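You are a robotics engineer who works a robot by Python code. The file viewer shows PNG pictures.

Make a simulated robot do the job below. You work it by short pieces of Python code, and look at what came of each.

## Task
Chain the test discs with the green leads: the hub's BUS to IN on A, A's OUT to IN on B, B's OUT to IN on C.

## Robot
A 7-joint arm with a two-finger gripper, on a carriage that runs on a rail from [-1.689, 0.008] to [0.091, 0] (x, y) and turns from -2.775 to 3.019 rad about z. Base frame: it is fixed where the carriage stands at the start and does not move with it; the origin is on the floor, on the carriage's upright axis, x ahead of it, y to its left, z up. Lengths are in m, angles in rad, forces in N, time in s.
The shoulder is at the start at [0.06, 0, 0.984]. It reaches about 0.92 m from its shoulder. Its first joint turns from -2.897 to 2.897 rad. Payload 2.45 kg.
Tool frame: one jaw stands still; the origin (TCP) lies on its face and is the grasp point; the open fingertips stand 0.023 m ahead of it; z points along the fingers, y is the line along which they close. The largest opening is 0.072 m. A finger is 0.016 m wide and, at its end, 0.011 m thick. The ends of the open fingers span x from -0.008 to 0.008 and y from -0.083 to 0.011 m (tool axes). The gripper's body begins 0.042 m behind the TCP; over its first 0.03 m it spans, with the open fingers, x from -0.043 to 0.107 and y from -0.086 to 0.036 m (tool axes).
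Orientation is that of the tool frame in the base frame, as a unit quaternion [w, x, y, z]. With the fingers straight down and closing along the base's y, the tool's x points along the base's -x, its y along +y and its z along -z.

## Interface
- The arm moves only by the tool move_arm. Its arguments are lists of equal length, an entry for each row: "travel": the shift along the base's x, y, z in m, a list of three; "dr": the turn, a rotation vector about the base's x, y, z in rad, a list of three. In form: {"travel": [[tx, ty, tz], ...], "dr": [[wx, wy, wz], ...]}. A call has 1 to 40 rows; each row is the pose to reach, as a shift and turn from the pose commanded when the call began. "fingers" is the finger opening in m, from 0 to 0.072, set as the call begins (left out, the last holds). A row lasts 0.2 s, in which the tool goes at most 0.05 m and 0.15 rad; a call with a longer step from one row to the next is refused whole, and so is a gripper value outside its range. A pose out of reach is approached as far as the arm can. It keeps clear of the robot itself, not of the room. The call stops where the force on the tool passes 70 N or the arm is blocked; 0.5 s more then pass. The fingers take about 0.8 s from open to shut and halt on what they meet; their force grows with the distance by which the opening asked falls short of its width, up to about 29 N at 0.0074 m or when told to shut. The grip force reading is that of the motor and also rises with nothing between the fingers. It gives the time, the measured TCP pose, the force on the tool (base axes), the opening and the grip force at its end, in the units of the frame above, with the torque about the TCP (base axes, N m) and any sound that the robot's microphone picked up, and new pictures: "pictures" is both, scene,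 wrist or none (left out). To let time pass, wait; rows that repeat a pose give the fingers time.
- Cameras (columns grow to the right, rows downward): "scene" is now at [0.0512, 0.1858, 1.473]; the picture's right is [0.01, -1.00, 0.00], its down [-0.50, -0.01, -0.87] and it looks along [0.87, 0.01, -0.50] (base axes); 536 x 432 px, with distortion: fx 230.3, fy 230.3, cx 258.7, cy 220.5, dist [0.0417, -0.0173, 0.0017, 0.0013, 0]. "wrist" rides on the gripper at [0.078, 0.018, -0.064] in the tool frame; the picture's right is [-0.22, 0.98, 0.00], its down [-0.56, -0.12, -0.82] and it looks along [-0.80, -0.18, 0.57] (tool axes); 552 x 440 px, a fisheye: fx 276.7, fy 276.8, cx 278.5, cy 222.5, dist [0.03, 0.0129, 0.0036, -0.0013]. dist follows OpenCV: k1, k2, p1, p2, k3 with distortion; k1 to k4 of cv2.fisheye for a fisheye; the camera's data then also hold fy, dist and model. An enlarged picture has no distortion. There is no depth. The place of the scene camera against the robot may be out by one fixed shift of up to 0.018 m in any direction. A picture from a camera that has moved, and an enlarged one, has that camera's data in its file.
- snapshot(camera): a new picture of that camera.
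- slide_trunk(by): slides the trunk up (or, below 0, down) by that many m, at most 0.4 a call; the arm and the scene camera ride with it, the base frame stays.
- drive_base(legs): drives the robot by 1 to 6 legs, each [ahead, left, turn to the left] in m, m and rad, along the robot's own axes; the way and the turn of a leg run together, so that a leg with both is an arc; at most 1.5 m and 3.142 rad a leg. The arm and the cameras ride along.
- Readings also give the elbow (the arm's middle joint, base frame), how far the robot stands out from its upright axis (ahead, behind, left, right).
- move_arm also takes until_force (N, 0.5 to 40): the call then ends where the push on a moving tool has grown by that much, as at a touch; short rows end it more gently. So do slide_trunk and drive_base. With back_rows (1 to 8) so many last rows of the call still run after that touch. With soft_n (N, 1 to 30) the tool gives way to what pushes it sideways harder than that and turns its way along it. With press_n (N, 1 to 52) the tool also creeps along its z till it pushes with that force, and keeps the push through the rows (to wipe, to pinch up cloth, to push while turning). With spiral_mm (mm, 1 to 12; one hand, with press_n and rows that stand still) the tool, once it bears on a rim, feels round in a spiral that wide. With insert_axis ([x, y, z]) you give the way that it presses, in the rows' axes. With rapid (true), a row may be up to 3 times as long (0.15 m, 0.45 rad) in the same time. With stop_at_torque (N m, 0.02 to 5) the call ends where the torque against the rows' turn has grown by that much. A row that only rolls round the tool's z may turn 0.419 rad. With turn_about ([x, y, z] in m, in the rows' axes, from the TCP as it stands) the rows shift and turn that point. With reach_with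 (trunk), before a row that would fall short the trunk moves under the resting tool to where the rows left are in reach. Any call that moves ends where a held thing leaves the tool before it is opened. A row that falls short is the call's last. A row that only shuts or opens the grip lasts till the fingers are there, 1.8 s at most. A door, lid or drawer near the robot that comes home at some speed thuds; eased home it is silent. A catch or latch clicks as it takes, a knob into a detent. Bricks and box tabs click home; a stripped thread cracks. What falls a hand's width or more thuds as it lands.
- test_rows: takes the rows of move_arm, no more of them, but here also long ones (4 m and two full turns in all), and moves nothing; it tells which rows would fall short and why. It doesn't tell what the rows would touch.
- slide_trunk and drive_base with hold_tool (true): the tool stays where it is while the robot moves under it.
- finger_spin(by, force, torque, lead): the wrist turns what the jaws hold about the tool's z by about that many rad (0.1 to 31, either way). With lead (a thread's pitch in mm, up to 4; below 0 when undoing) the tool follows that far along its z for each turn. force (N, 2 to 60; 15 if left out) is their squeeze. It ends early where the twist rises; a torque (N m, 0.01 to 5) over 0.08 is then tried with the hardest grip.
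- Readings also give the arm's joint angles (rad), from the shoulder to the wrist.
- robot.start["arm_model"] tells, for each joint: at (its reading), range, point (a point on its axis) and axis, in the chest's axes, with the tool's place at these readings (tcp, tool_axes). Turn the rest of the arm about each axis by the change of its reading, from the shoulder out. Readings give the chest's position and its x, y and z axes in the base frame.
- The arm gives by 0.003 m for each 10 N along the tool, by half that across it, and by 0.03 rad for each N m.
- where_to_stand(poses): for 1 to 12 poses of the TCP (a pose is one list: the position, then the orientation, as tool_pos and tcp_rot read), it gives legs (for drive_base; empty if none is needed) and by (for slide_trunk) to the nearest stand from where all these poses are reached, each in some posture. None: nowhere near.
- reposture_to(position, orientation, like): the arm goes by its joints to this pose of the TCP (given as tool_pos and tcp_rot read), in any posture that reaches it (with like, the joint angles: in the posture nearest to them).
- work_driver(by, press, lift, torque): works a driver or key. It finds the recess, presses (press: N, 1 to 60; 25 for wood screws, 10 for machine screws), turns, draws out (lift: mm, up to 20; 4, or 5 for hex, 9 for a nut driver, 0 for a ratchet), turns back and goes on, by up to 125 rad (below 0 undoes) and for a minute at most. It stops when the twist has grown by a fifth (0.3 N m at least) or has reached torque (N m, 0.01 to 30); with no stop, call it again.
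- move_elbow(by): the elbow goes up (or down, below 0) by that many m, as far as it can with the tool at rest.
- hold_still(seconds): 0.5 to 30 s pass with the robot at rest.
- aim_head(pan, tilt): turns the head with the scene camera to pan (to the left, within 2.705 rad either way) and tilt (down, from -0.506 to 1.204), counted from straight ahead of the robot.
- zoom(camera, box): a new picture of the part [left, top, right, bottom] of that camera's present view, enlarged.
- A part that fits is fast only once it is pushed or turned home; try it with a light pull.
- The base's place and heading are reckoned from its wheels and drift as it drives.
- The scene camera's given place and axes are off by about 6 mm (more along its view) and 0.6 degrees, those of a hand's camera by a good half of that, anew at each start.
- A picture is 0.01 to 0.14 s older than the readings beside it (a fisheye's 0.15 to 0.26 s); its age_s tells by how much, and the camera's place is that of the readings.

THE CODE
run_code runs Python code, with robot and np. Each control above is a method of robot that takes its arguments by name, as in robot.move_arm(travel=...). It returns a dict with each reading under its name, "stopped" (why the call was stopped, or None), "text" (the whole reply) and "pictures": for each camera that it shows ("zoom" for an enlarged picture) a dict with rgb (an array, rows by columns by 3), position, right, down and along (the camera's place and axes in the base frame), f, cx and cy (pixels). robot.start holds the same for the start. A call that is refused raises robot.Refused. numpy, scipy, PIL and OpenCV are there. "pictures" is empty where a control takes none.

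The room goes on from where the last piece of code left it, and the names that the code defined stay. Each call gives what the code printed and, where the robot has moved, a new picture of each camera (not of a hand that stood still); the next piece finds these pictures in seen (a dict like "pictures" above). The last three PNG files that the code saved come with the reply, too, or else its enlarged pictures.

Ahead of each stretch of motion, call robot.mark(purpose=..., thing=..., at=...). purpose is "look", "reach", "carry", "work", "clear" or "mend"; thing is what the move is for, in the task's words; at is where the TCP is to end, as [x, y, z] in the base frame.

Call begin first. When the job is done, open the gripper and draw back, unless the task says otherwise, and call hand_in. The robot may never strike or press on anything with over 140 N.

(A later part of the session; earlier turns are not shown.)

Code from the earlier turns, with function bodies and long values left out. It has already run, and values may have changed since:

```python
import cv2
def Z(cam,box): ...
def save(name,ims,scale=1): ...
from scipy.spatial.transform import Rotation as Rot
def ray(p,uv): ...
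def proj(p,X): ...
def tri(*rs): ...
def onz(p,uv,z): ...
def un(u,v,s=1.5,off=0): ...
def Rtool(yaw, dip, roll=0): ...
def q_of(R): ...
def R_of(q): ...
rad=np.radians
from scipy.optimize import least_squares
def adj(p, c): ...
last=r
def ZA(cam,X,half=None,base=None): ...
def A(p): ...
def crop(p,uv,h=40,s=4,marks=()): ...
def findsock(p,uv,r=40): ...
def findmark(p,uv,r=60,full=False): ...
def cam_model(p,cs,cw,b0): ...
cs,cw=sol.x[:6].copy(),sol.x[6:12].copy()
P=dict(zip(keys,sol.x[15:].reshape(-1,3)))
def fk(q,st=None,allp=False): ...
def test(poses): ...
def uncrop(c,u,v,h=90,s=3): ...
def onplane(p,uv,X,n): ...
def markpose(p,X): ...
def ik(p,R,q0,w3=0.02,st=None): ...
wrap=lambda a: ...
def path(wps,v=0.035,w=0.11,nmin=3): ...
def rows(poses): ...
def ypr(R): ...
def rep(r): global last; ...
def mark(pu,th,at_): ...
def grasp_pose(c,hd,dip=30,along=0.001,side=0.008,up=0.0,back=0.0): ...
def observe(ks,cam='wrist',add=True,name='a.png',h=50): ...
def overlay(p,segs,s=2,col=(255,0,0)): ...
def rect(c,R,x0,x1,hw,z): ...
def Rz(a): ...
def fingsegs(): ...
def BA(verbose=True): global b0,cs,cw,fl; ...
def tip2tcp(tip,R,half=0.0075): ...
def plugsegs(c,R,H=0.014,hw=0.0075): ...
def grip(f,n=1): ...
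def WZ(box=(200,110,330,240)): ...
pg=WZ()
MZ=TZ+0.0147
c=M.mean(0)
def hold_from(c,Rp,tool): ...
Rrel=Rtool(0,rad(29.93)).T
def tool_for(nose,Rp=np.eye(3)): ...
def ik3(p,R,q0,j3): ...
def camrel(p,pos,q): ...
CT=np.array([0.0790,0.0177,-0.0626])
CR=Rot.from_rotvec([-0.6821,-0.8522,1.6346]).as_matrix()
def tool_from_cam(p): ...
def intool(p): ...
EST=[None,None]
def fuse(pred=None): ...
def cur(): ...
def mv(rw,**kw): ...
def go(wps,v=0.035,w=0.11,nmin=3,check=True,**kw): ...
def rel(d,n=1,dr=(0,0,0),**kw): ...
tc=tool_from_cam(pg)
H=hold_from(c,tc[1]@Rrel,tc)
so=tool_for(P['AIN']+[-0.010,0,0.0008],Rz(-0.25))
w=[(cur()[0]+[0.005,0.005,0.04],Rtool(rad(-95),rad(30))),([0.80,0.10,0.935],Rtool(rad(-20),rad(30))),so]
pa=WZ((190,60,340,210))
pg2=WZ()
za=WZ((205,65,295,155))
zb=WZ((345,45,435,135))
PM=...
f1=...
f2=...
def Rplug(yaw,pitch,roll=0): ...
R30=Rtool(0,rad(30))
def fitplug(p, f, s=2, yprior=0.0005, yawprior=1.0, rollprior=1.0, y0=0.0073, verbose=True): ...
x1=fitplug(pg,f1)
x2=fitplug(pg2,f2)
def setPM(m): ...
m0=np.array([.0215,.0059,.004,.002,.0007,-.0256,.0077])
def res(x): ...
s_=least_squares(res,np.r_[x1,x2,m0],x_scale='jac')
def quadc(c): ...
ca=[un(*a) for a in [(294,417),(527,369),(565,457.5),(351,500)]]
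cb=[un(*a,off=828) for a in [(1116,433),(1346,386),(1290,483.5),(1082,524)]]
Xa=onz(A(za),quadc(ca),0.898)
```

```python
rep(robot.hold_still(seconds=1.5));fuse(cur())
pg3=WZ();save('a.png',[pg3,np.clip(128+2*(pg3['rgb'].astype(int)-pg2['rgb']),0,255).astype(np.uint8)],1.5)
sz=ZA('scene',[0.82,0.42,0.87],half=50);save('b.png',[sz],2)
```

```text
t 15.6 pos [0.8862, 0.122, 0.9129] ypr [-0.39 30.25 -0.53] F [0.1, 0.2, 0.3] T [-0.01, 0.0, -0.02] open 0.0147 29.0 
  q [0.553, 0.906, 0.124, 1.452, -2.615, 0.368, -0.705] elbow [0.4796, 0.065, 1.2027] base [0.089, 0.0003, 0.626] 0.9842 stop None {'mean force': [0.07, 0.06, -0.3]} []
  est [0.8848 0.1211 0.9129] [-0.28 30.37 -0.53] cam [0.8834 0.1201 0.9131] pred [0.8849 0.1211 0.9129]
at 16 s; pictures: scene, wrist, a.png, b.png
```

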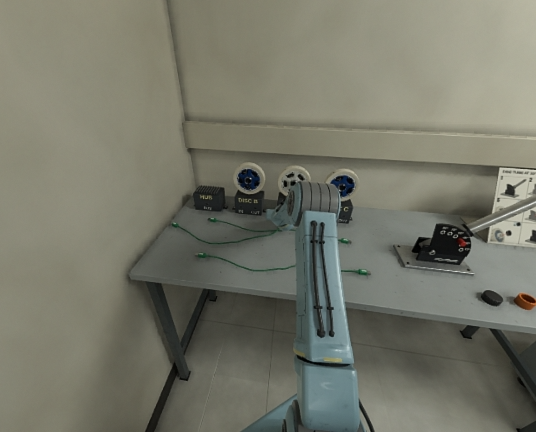

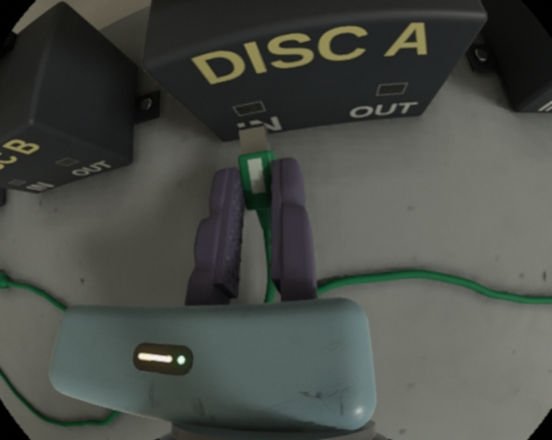

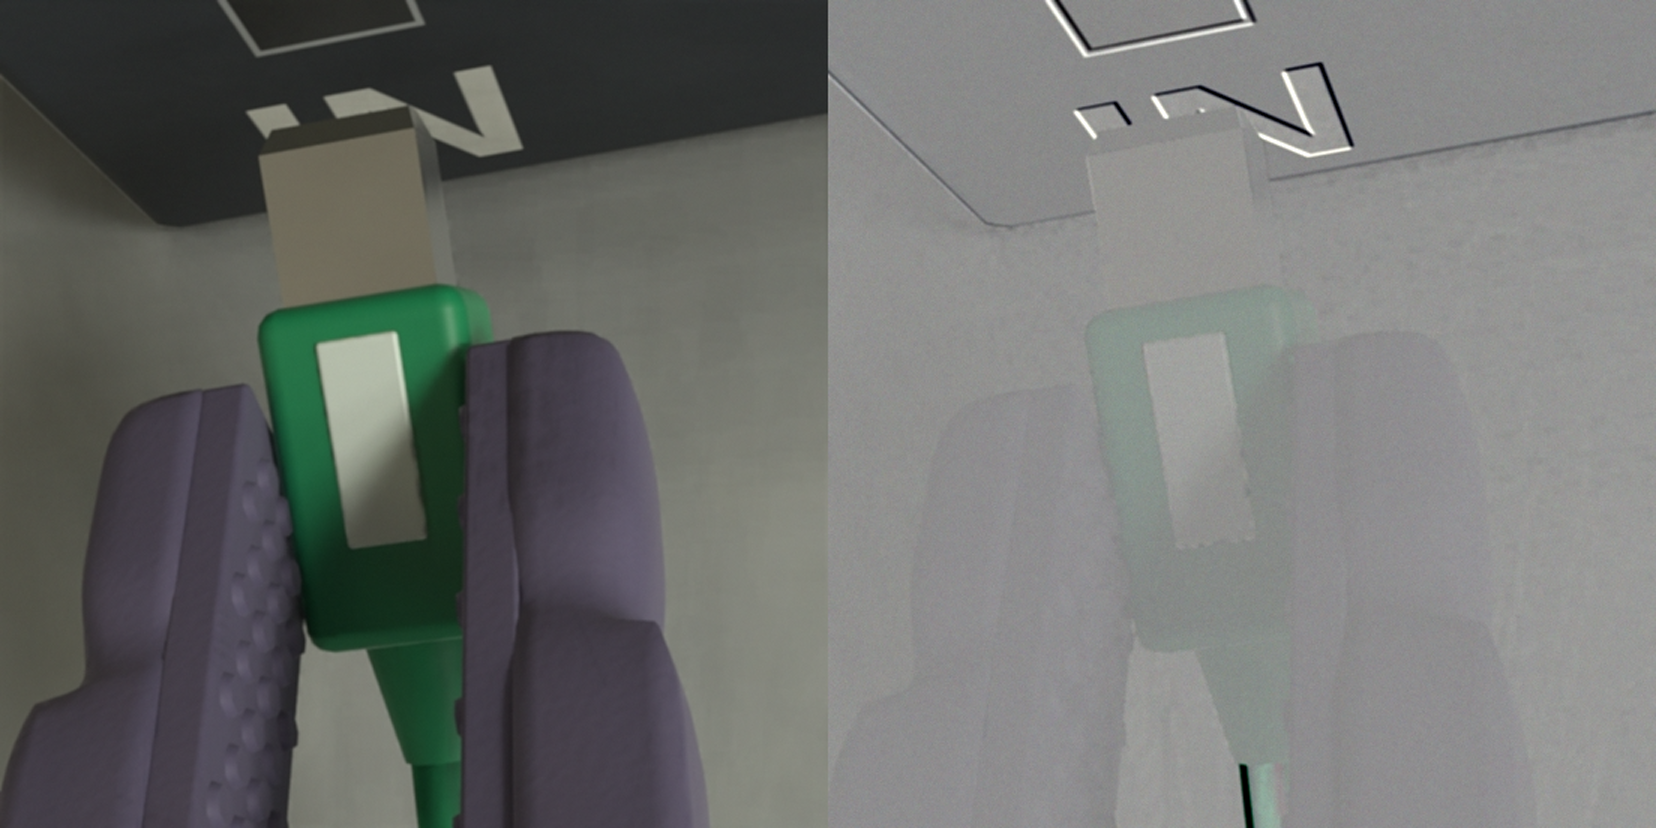

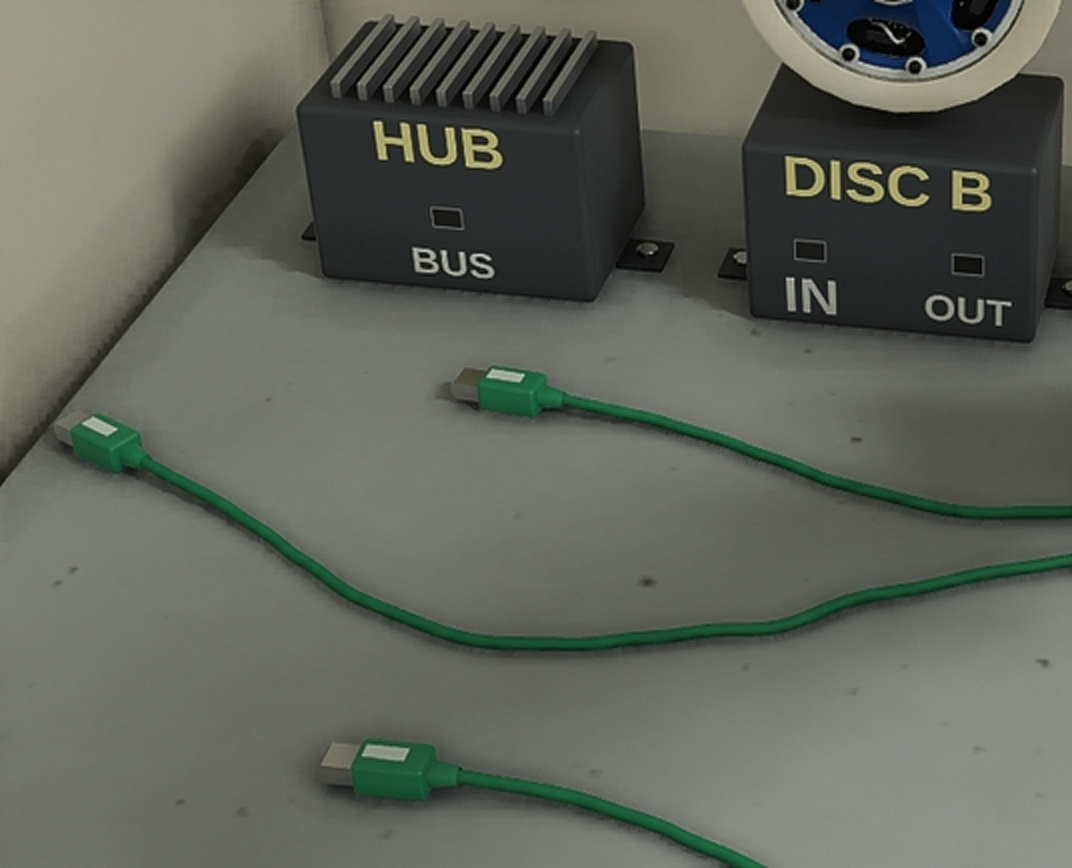

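```python
from scipy.ndimage import map_coordinates, gaussian_filter
from scipy.optimize import minimize
NOSE=np.array([0.0232,0,-0.0078])
def sethold(x,dz=0.0004):
    global H
    Rp=Rplug(*x[3:]);H=(R30.T@(x[:3]+[0,0,dz]+Rp@NOSE),R30.T@Rp)
t_=np.linspace(-1,1,25);FW,FH=0.00687,0.00493
FR=np.vstack([np.c_[0*t_,t_*FW,0*t_+FH],np.c_[0*t_,t_*FW,0*t_-FH],np.c_[0*t_,0*t_+FW,t_*FH],np.c_[0*t_,0*t_-FW,t_*FH]])
def fitsock(ks,name='s.png',top=False,zfix=None):
    b=robot.snapshot(camera='wrist')['pictures']['wrist'];ps=[ZA('wrist',P[k],base=b) for k in ks];qs=[A(p) for p in ps]
    G=[cv2.morphologyEx(p['rgb'].astype(np.float32).mean(2),cv2.MORPH_TOPHAT,np.ones((13,13),np.uint8)) for p in ps]
    F=FR[FR[:,2]>0] if top else FR
    def sc(d,Gs): return -sum(map_coordinates(g,proj(q,P[k]+d+F)[:,::-1].T,order=1).mean() for g,q,k in zip(Gs,qs,ks))
    Gs=[gaussian_filter(g,4) for g in G];z0=zfix or 0
    d=min(([a,b_,z0] for a in np.arange(-.004,.0041,.0005) for b_ in np.arange(-.004,.0041,.0005)),key=lambda d:sc(np.array(d),Gs));d=np.array(d)
    for sg in (4,2):
        Gs=[gaussian_filter(g,sg) for g in G];n=3 if zfix is None else 2
        f=lambda x:sc(np.r_[x/1000,d[n:]],Gs);x=d[:n]*1000
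        d[:n]=minimize(f,x,method='Nelder-Mead',options=dict(initial_simplex=np.vstack([x,x+0.3*np.eye(n)]),xatol=0.005)).x/1000
    ims=[]
    for p,k in zip(ps,ks):
        v=[P[k]+d+[0,a*FW,b_*FH] for a,b_ in [(1,1),(1,-1),(-1,-1),(-1,1)]];ims.append(overlay(p,[(v[i],v[(i+1)%4]) for i in range(4)],1))
    save(name,ims);tp,tR=tool_from_cam(b);nose=tp+tR@H[0];Rp=tR@H[1];e=Rot.from_matrix(Rp).as_euler('ZYX',degrees=True)*[1,-1,1]
    print('socket seen',P[ks[0]]+d,'offset',d,'socket-nose',P[ks[0]]+d-nose,'plug ypr',e)
    return P[ks[0]]+d-nose
def nose(): p,R=cur();return p+R@H[0]
x2=fitplug(pg2,f2);sethold(x2)
e=fitsock(['AIN','AOUT'])
T=tool_for(nose()+e+[-0.004,0,0],Rplug(-0.25,1.5,0));print(T[0],ypr(T[1]))
mark('carry','green lead: plug to IN on A',T[0])
go([T],w=0.07)
e=fitsock(['AIN','AOUT'],top=True)
def diff(a,name='a.png'):
    p=WZ();save(name,[p,np.clip(128+2*(p['rgb'].astype(int)-a['rgb']),0,255).astype(np.uint8)],1.5);return p
pg4=diff(pg3)
```

```text
mark [ 0.02    0.0073 -0.0095] yaw,pitch,roll [-0.8613 16.9141 -0.1145] cost 23.783505266167147 sd [0.0001 0.0001 0.0002 0.1361 0.3416 0.4012]
socket seen [0.9396 0.1287 0.8983] offset [-0.0021 -0.0011  0.0011] socket-nose [ 0.0118  0.0019 -0.0046] plug ypr [-0.8064 16.5309 -0.6481]
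[0.8968 0.1224 0.9194] [ 0.9317 45.4098  0.4891]
t 17.2 pos [0.8985, 0.1233, 0.9197] ypr [ 0.85 44.97  0.35] F [0.0, 0.2, -0.7] T [-0.01, -0.01, 0.03] open 0.0147 28.6 
  q [0.234, 0.986, -0.51, 1.229, -2.114, -0.346, -0.469] elbow [0.4743, 0.1534, 1.1797] base [0.089, 0.0003, 0.626] 0.9843 stop None {"joints allow a turn about the tool's z of": [3.491, -2.967]} []
  est [0.8973 0.1225 0.9198] [ 0.88 45.23  0.43] cam [0.897  0.122  0.9209] pred [0.8968 0.1224 0.9194]
socket seen [0.94   0.1287 0.8991] offset [-0.0017 -0.0011  0.0019] socket-nose [ 0.0027 -0.0006 -0.0008] plug ypr [-0.3154  1.7811 -0.0528]
at 17 s; pictures: scene, wrist, s.png, a.png
```

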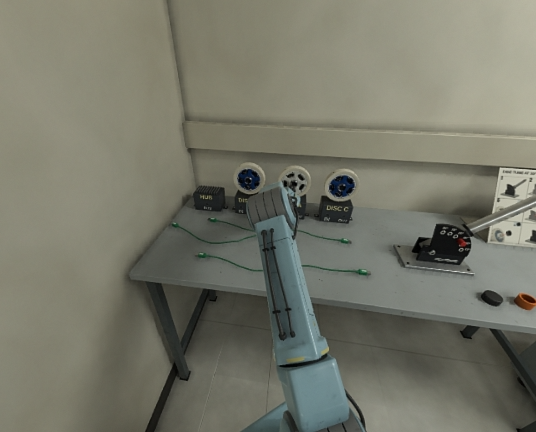

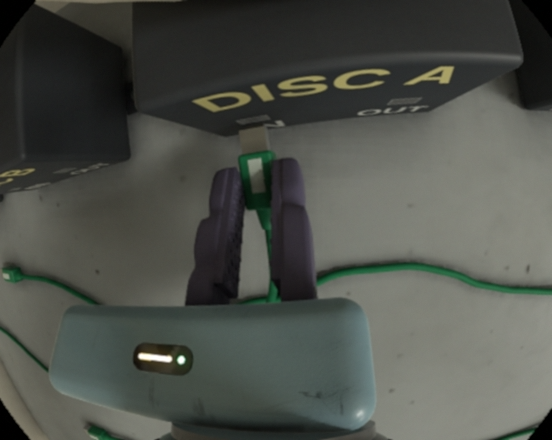

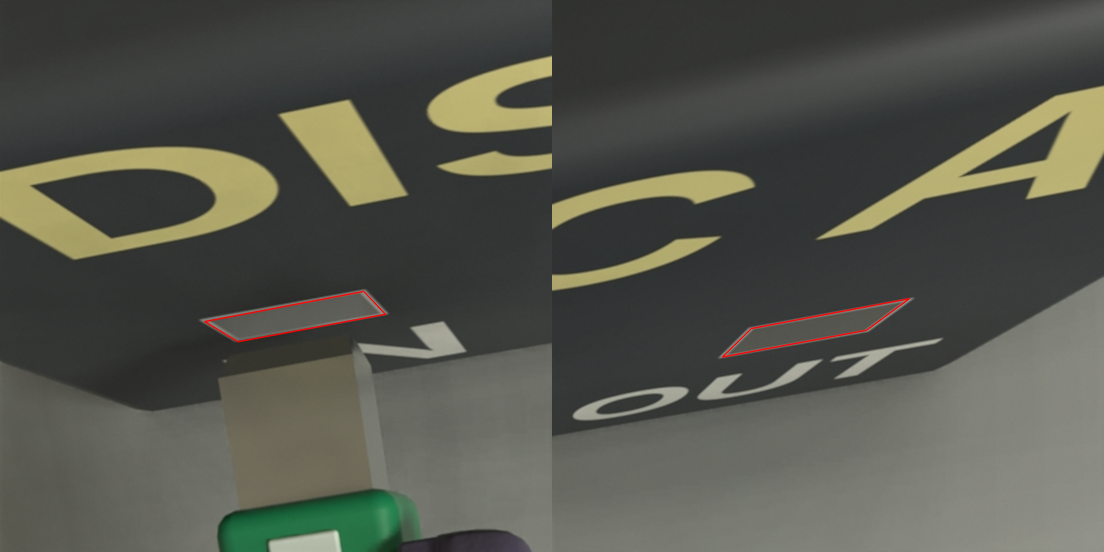

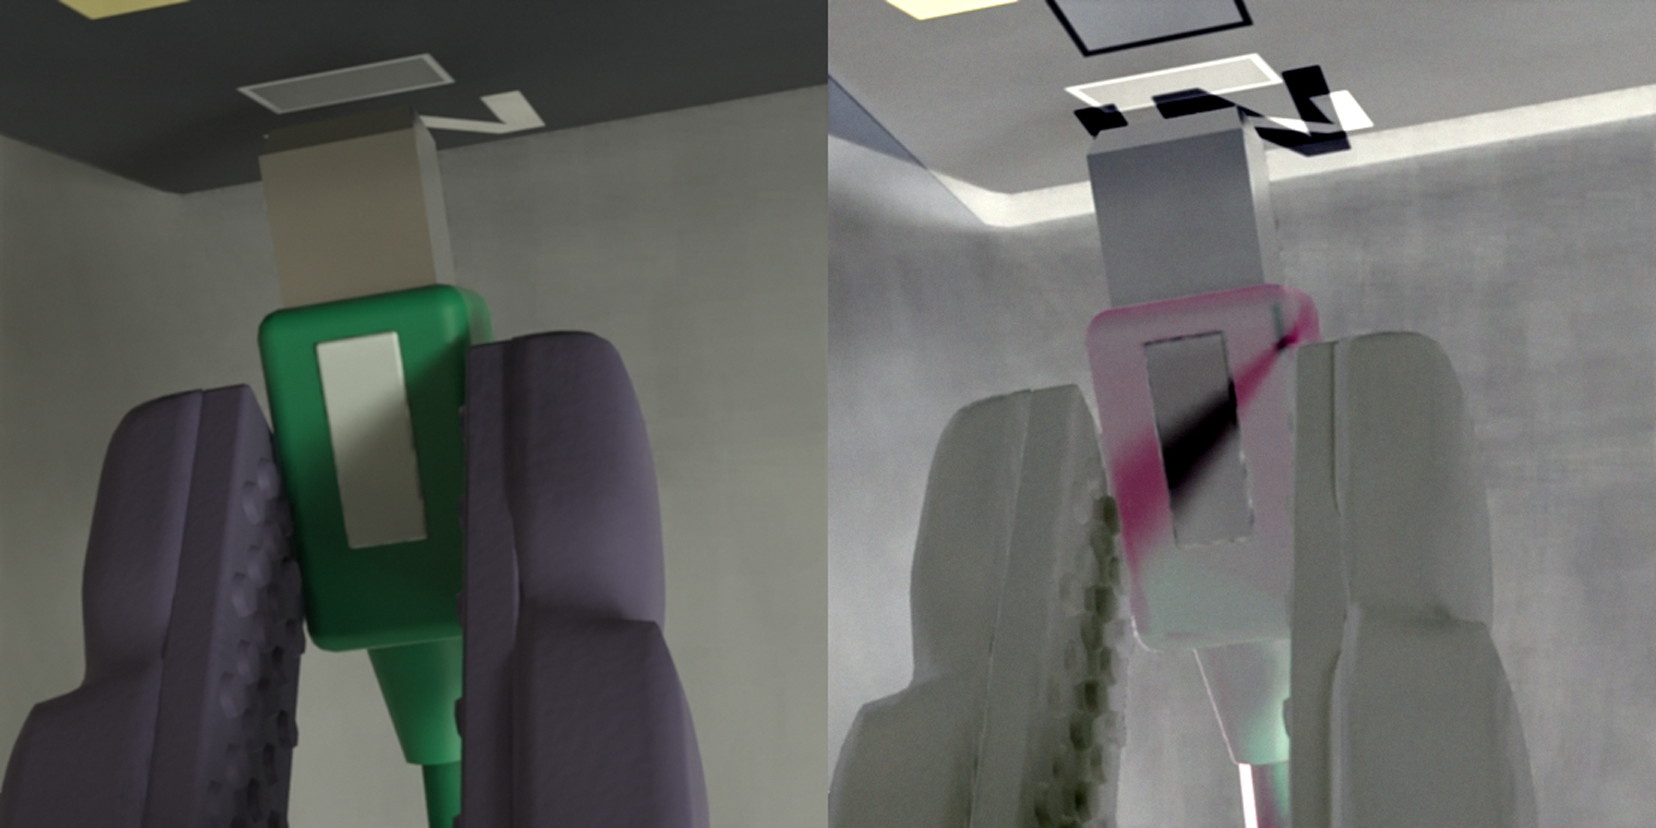

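```python
def noserows(L):
    # L: list of (nose shift, rotvec) relative to now
    p,R=cur();n0=nose();out=[]
    for d,w in L:
        R2=Rot.from_rotvec(w).as_matrix()@R;out.append((n0+d-R2@H[0],R2))
    return rows(out)
mark('work','green lead: plug into IN on A',cur()[0]+[0.015,0,0])
L=[(np.array([x,-0.0006,-0.0007]),[0,0,0]) for x in (0.001,0.003,0.005,0.007,0.009,0.010)]
mv(noserows(L),until_force=8)
e=fitsock(['AIN','AOUT'],top=True);pg5=diff(pg4)
```

```text
t 18.6 pos [0.9078, 0.1227, 0.9166] ypr [ 1.39 45.32  1.02] F [-3.1, -0.1, 0.6] T [0.03, 0.07, -0.02] open 0.0147 29.3 
  q [0.241, 1.014, -0.529, 1.175, -2.112, -0.387, -0.426] elbow [0.4804, 0.1502, 1.1717] base [0.089, 0.0003, 0.626] 0.9843 stop None {"joints allow a turn about the tool's z of": [3.491, -2.967]} []
  est [0.9074 0.1222 0.9184] [ 1.13 45.27  0.75] cam [0.9072 0.1222 0.9186] pred [0.9073 0.1219 0.9191]
socket seen [0.9392 0.1343 0.9036] offset [-0.0025  0.0044  0.0065] socket-nose [-0.0083  0.0044  0.0062] plug ypr [-0.2764  1.6213  0.4405]
at 19 s; pictures: scene, wrist, s.png, a.png
```

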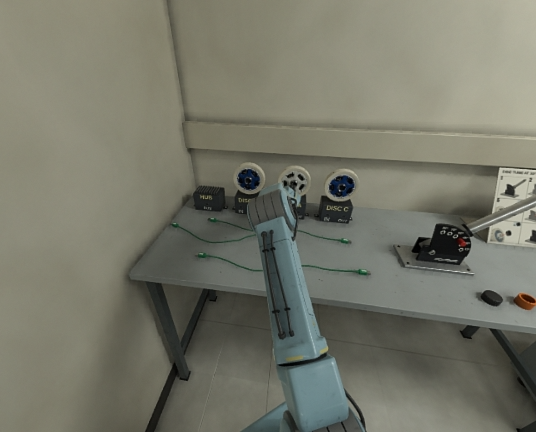

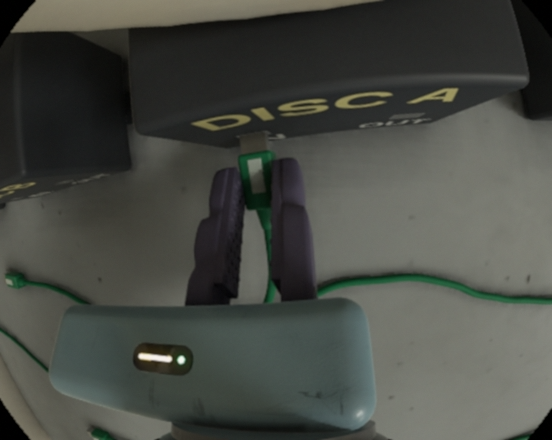

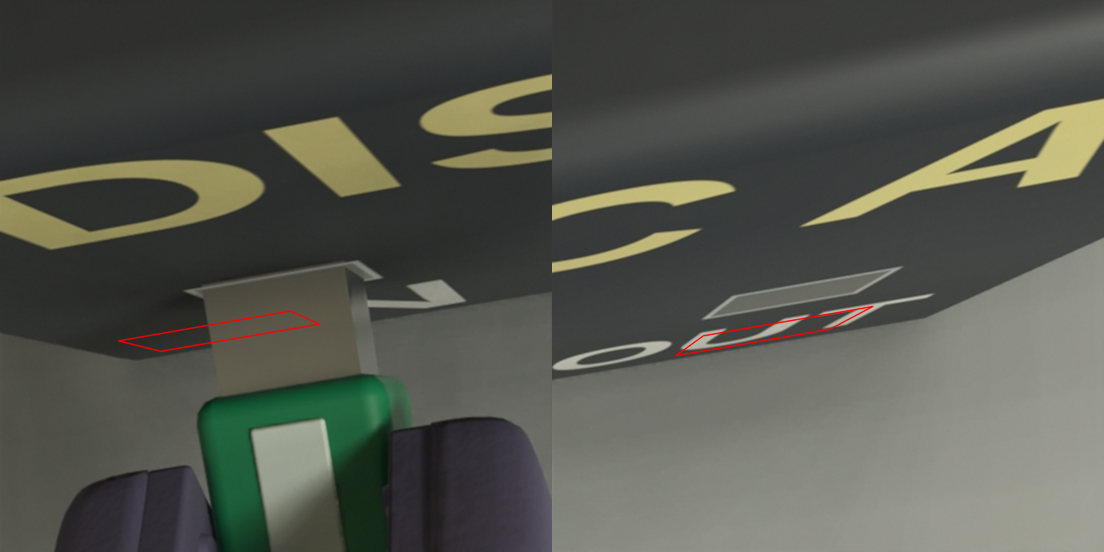

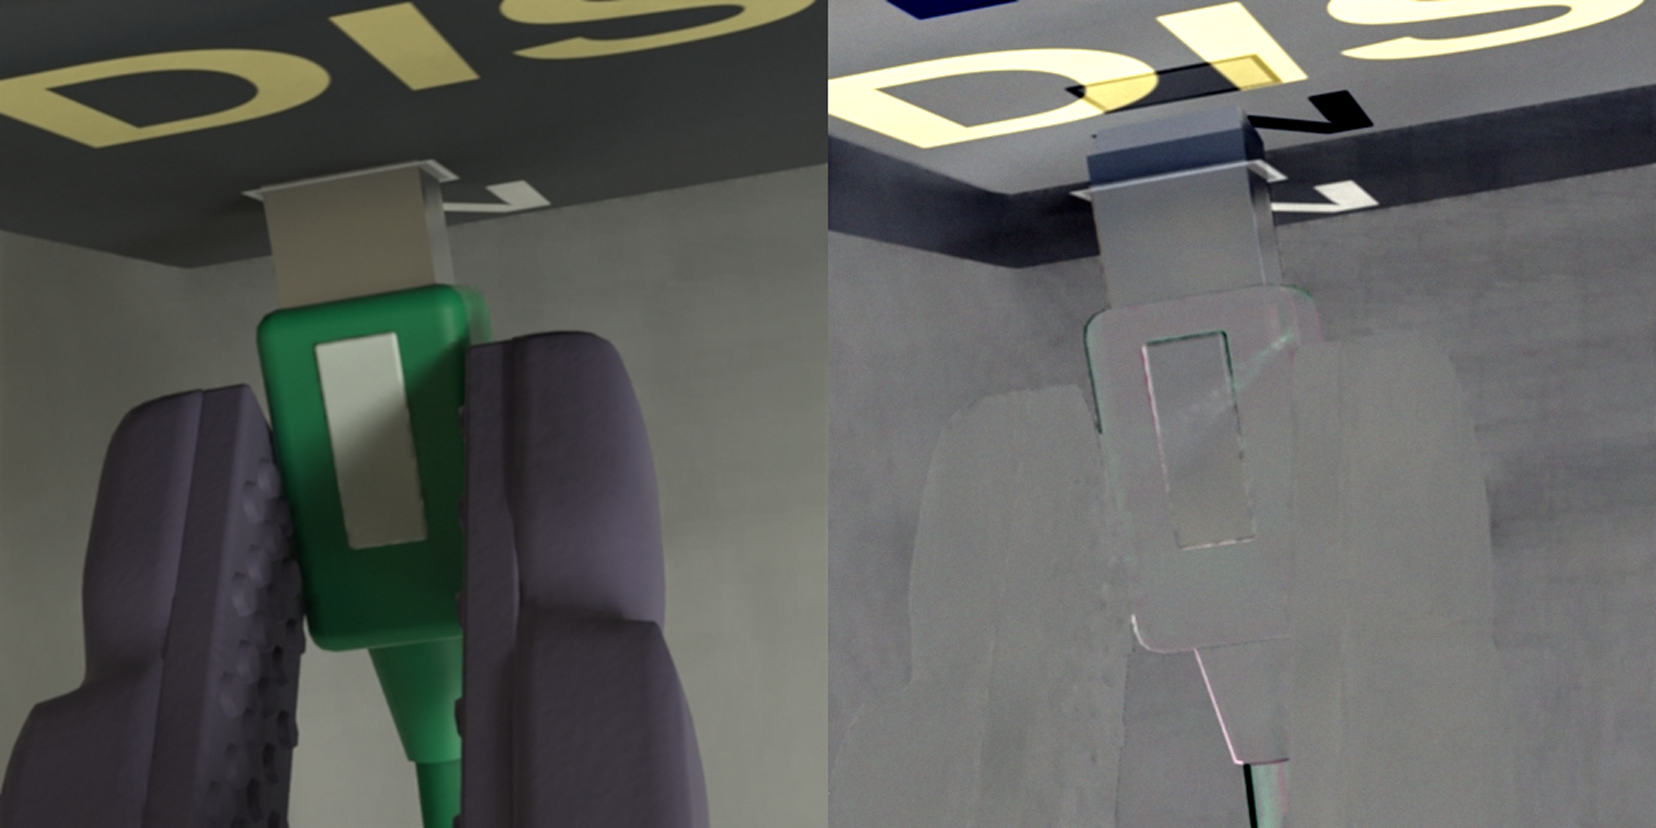

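```python
L=[(np.array([x,0,0]),[0,-rad(3)*min(1,x/0.006),0]) for x in np.arange(0.002,0.0141,0.002)]
mv(noserows(L),until_force=14)
pg6=diff(pg5)
```

```text
t 20.3 pos [0.9124, 0.1223, 0.9163] ypr [ 1.33 42.56  0.95] F [2.1, 2.3, 1.9] T [-0.01, 0.01, 0.05] open 0.0147 29.1 
  q [0.267, 1.005, -0.463, 1.194, -2.089, -0.29, -0.538] elbow [0.4811, 0.1437, 1.1721] base [0.0893, 0.0003, 0.626] 0.9843 stop stopped in row 6: the force on the tool changed by as much as was asked; the commanded pose now lies on the row's line, as far along as the tool got {"joints allow a turn about the tool's z of": [3.665, -2.967], 'stopped in row 6': "the force on the tool changed by as much as was asked; the commanded pose now lies on the row's line, as far along as the tool got"} []
  est [0.9111 0.1218 0.9168] [ 1.38 42.46  0.96] cam [0.9099 0.1213 0.9173] pred None
at 20 s; pictures: scene, wrist, a.png
```

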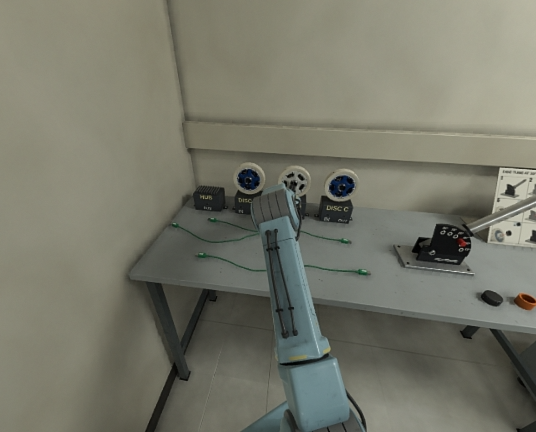

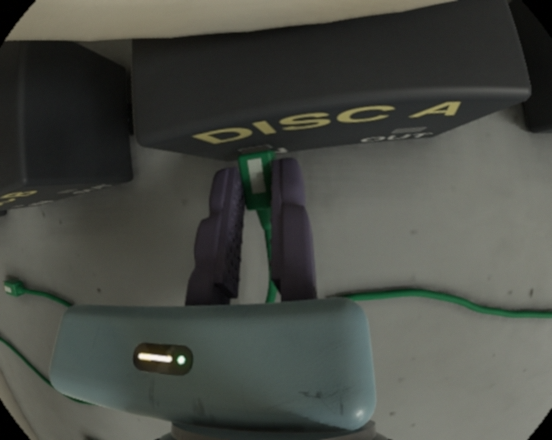

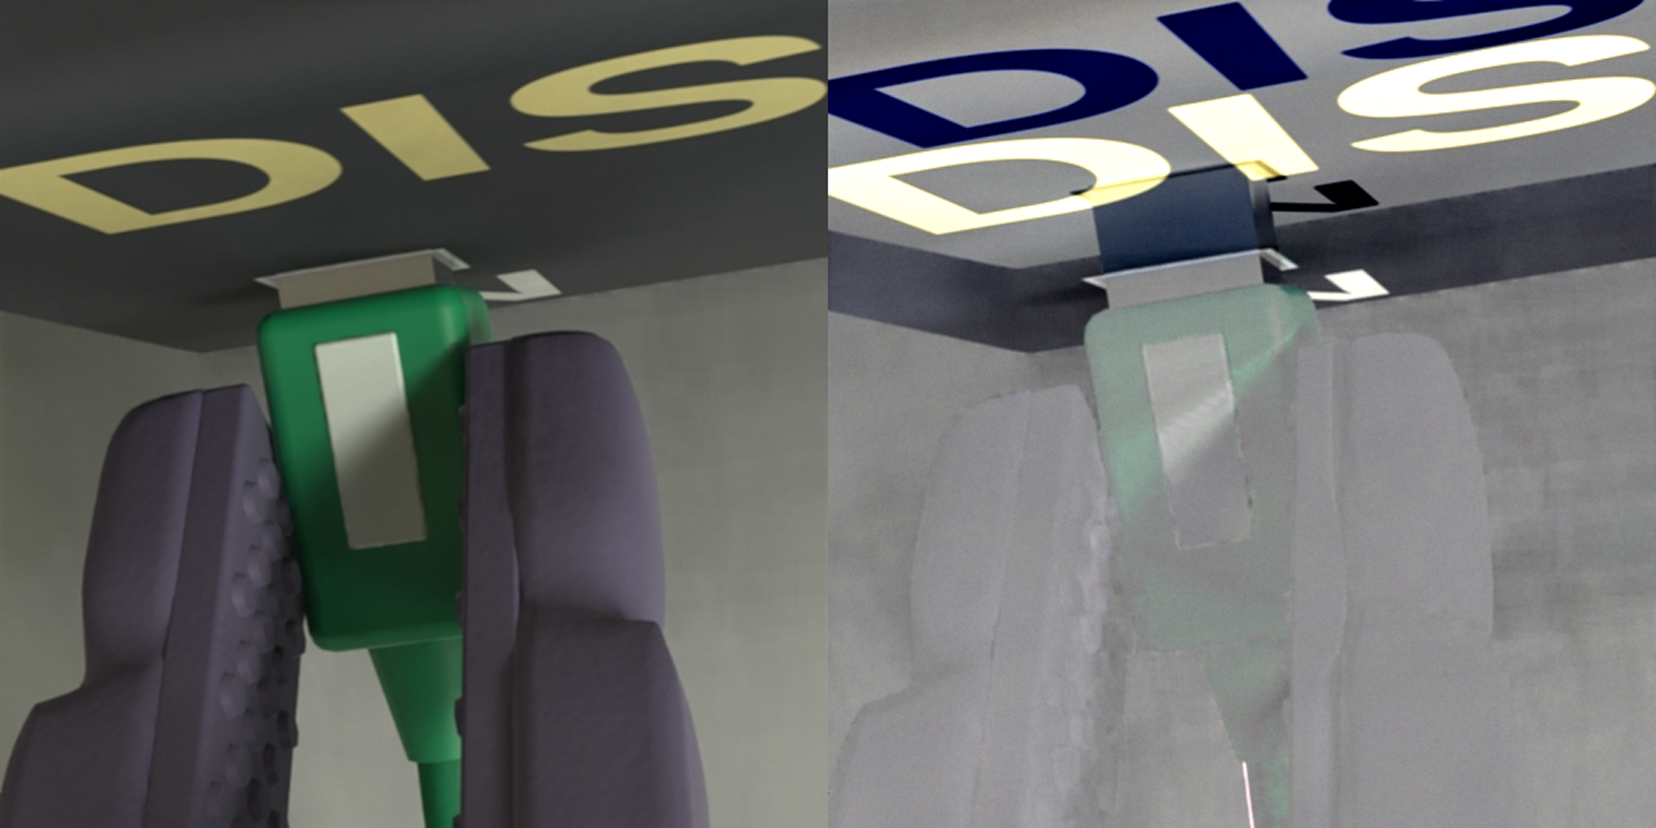

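```python
rel([0.005,0.0003,0],n=3)
print(last['text'])
pg7=diff(pg6)
```

```text
t 21.3 pos [0.9126, 0.1225, 0.9163] ypr [ 0.83 42.35  0.58] F [-11.3, 0.3, 3.1] T [0.03, 0.18, 0.06] open 0.0147 28.7 
  q [0.258, 1.014, -0.482, 1.185, -2.091, -0.298, -0.518] elbow [0.4805, 0.1479, 1.1712] base [0.0889, 0.0003, 0.626] 0.9846 stop None {"joints allow a turn about the tool's z of": [3.665, -2.967]} []
  est [0.9117 0.1223 0.9172] [ 0.88 42.37  0.58] cam [0.9107 0.1221 0.9181] pred [0.9161 0.1221 0.9168]
time_s: 21.3
tool_pos: [0.9126, 0.1225, 0.9163]
tcp_rot: [-0.005, 0.915, 0.002, 0.404]
ft_force: [-11.3, 0.3, 3.1]
torque: [0.03, 0.18, 0.06]
opening: 0.0147
finger_force: 28.7
joint angles: [0.258, 1.014, -0.482, 1.185, -2.091, -0.298, -0.518]
elbow: [0.4805, 0.1479, 1.1712]
joints allow a turn about the tool's z of: [3.665, -2.967]
trunk travel left (down, up): [-0.467, 0.123]
robot x, y, heading: [0.0889, 0.0003, 0.626]
stands out: [0.772, 1.677, 1.27, 0.421]
chest position: [0.0867, -0.0007, 0.9846]
chest axes: [[0.8104, 0.5859, 0.0008], [-0.5859, 0.8104, -0.0007], [-0.001, 0.0001, 1.0]]
head pan, tilt: [-0.501, 0.602]
at 21 s; pictures: scene, wrist, a.png
```

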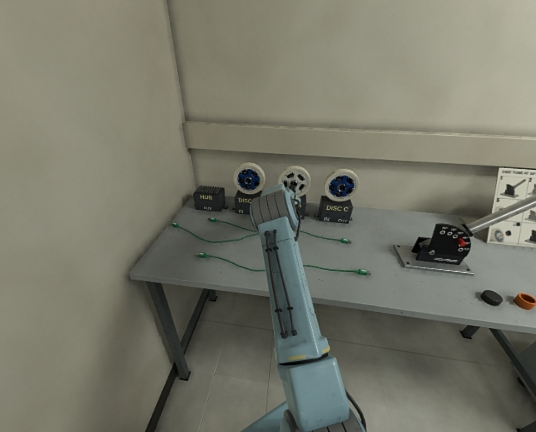

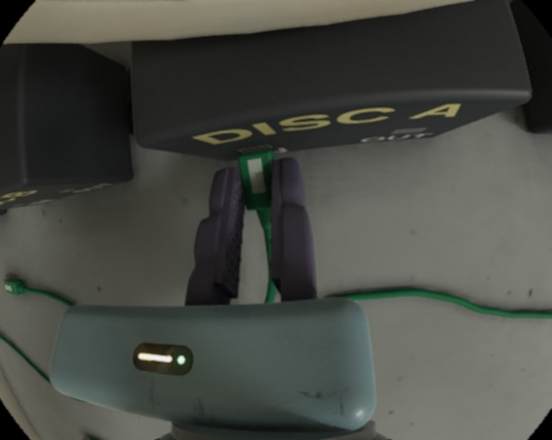

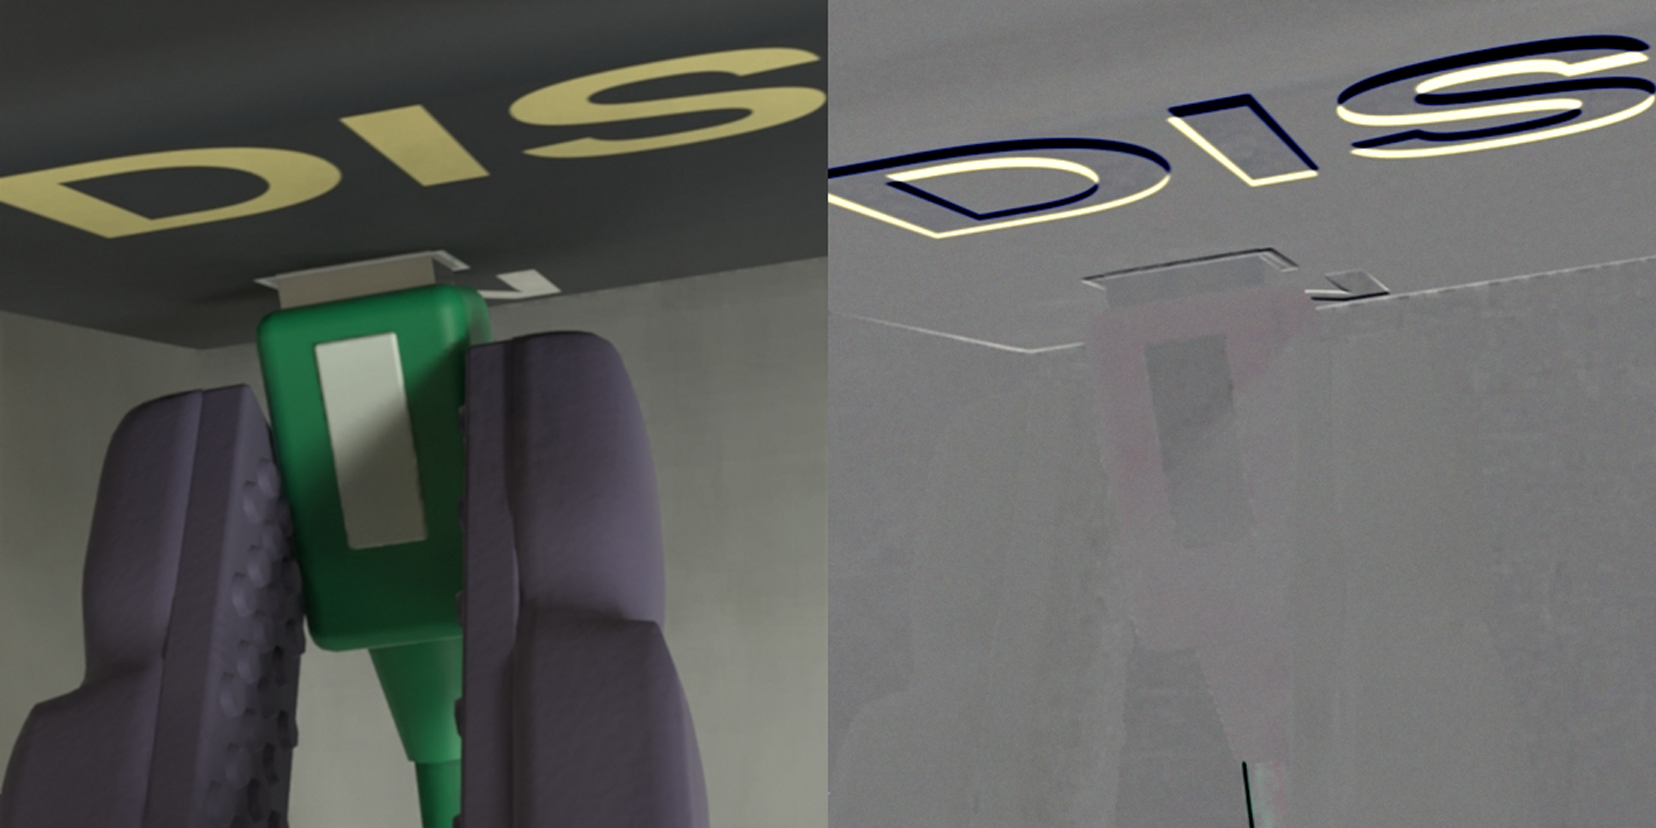

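```python
rel([0.006,0,0.0003],n=3)
pg8=diff(pg7)
```

```text
t 22.0 pos [0.9141, 0.1229, 0.9173] ypr [ 1.11 42.97  0.61] F [-21.4, 0.7, 1.7] T [0.04, 0.46, 0.15] open 0.0147 28.7 
  q [0.255, 1.025, -0.501, 1.164, -2.094, -0.332, -0.487] elbow [0.4814, 0.1493, 1.1677] base [0.0889, 0.0003, 0.626] 0.9846 stop None {"joints allow a turn about the tool's z of": [3.491, -2.967], 'heard': 'snap'} []
  est [0.9133 0.1216 0.9184] [ 1.12 42.95  0.62] cam [0.9126 0.1202 0.9196] pred [0.9177 0.1223 0.9175]
at 22 s; pictures: scene, wrist, a.png
```

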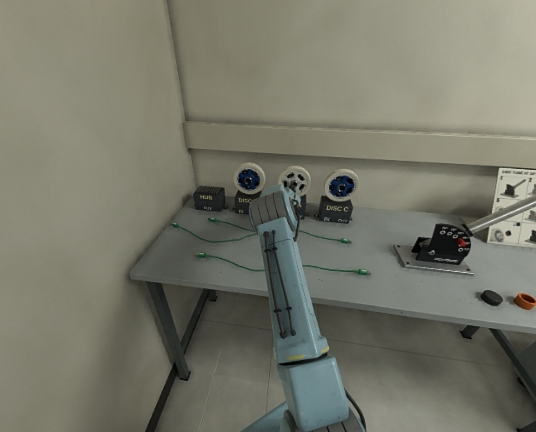

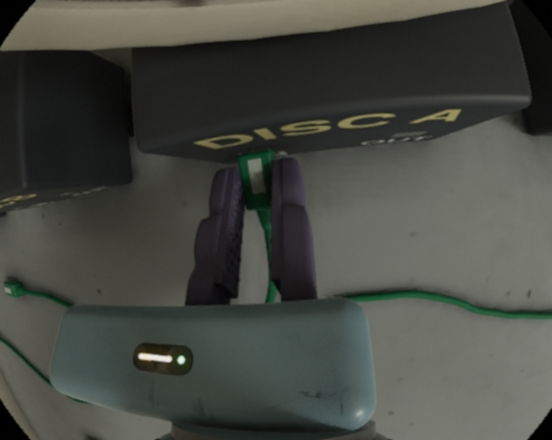

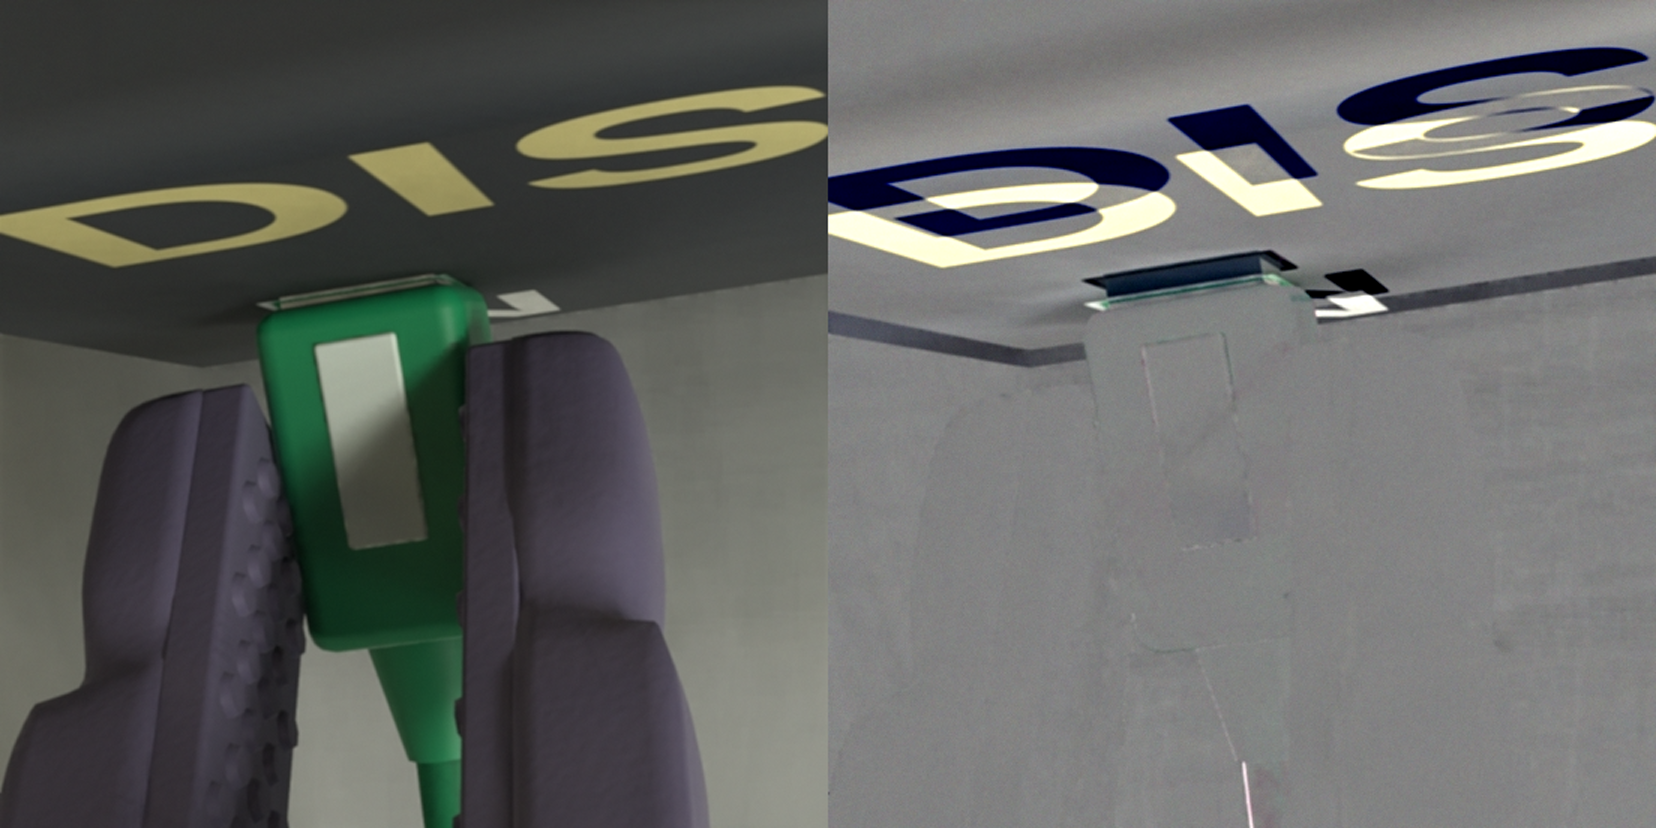

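```python
mark('work','green lead: light pull at IN on A',cur()[0])
rel([-0.0105,0,0],n=3)
pg9=diff(pg8)
sz=ZA('scene',[0.79,0.58,0.87],half=40);save('b.png',[sz],2)
print(markpose(sz,np.array([0.785,0.59,MZ])))
```

```text
t 22.8 pos [0.9137, 0.1232, 0.9159] ypr [ 1.11 42.09  0.86] F [6.2, 3.2, 1.9] T [0.02, -0.01, 0.06] open 0.0147 28.6 
  q [0.264, 1.009, -0.471, 1.192, -2.086, -0.284, -0.536] elbow [0.4814, 0.1456, 1.1723] base [0.0894, 0.0003, 0.624] 0.9843 stop None {"joints allow a turn about the tool's z of": [3.665, -2.967]} []
  est [0.9126 0.1222 0.9167] [ 1.02 42.07  0.77] cam [0.9114 0.1211 0.9176] pred [0.9028 0.1216 0.9184]
(array([0.7974, 0.5955, 0.8732]), np.float64(68.35928257627384), array([0.0059, 0.0152]))
at 23 s; pictures: scene, wrist, a.png, b.png
```

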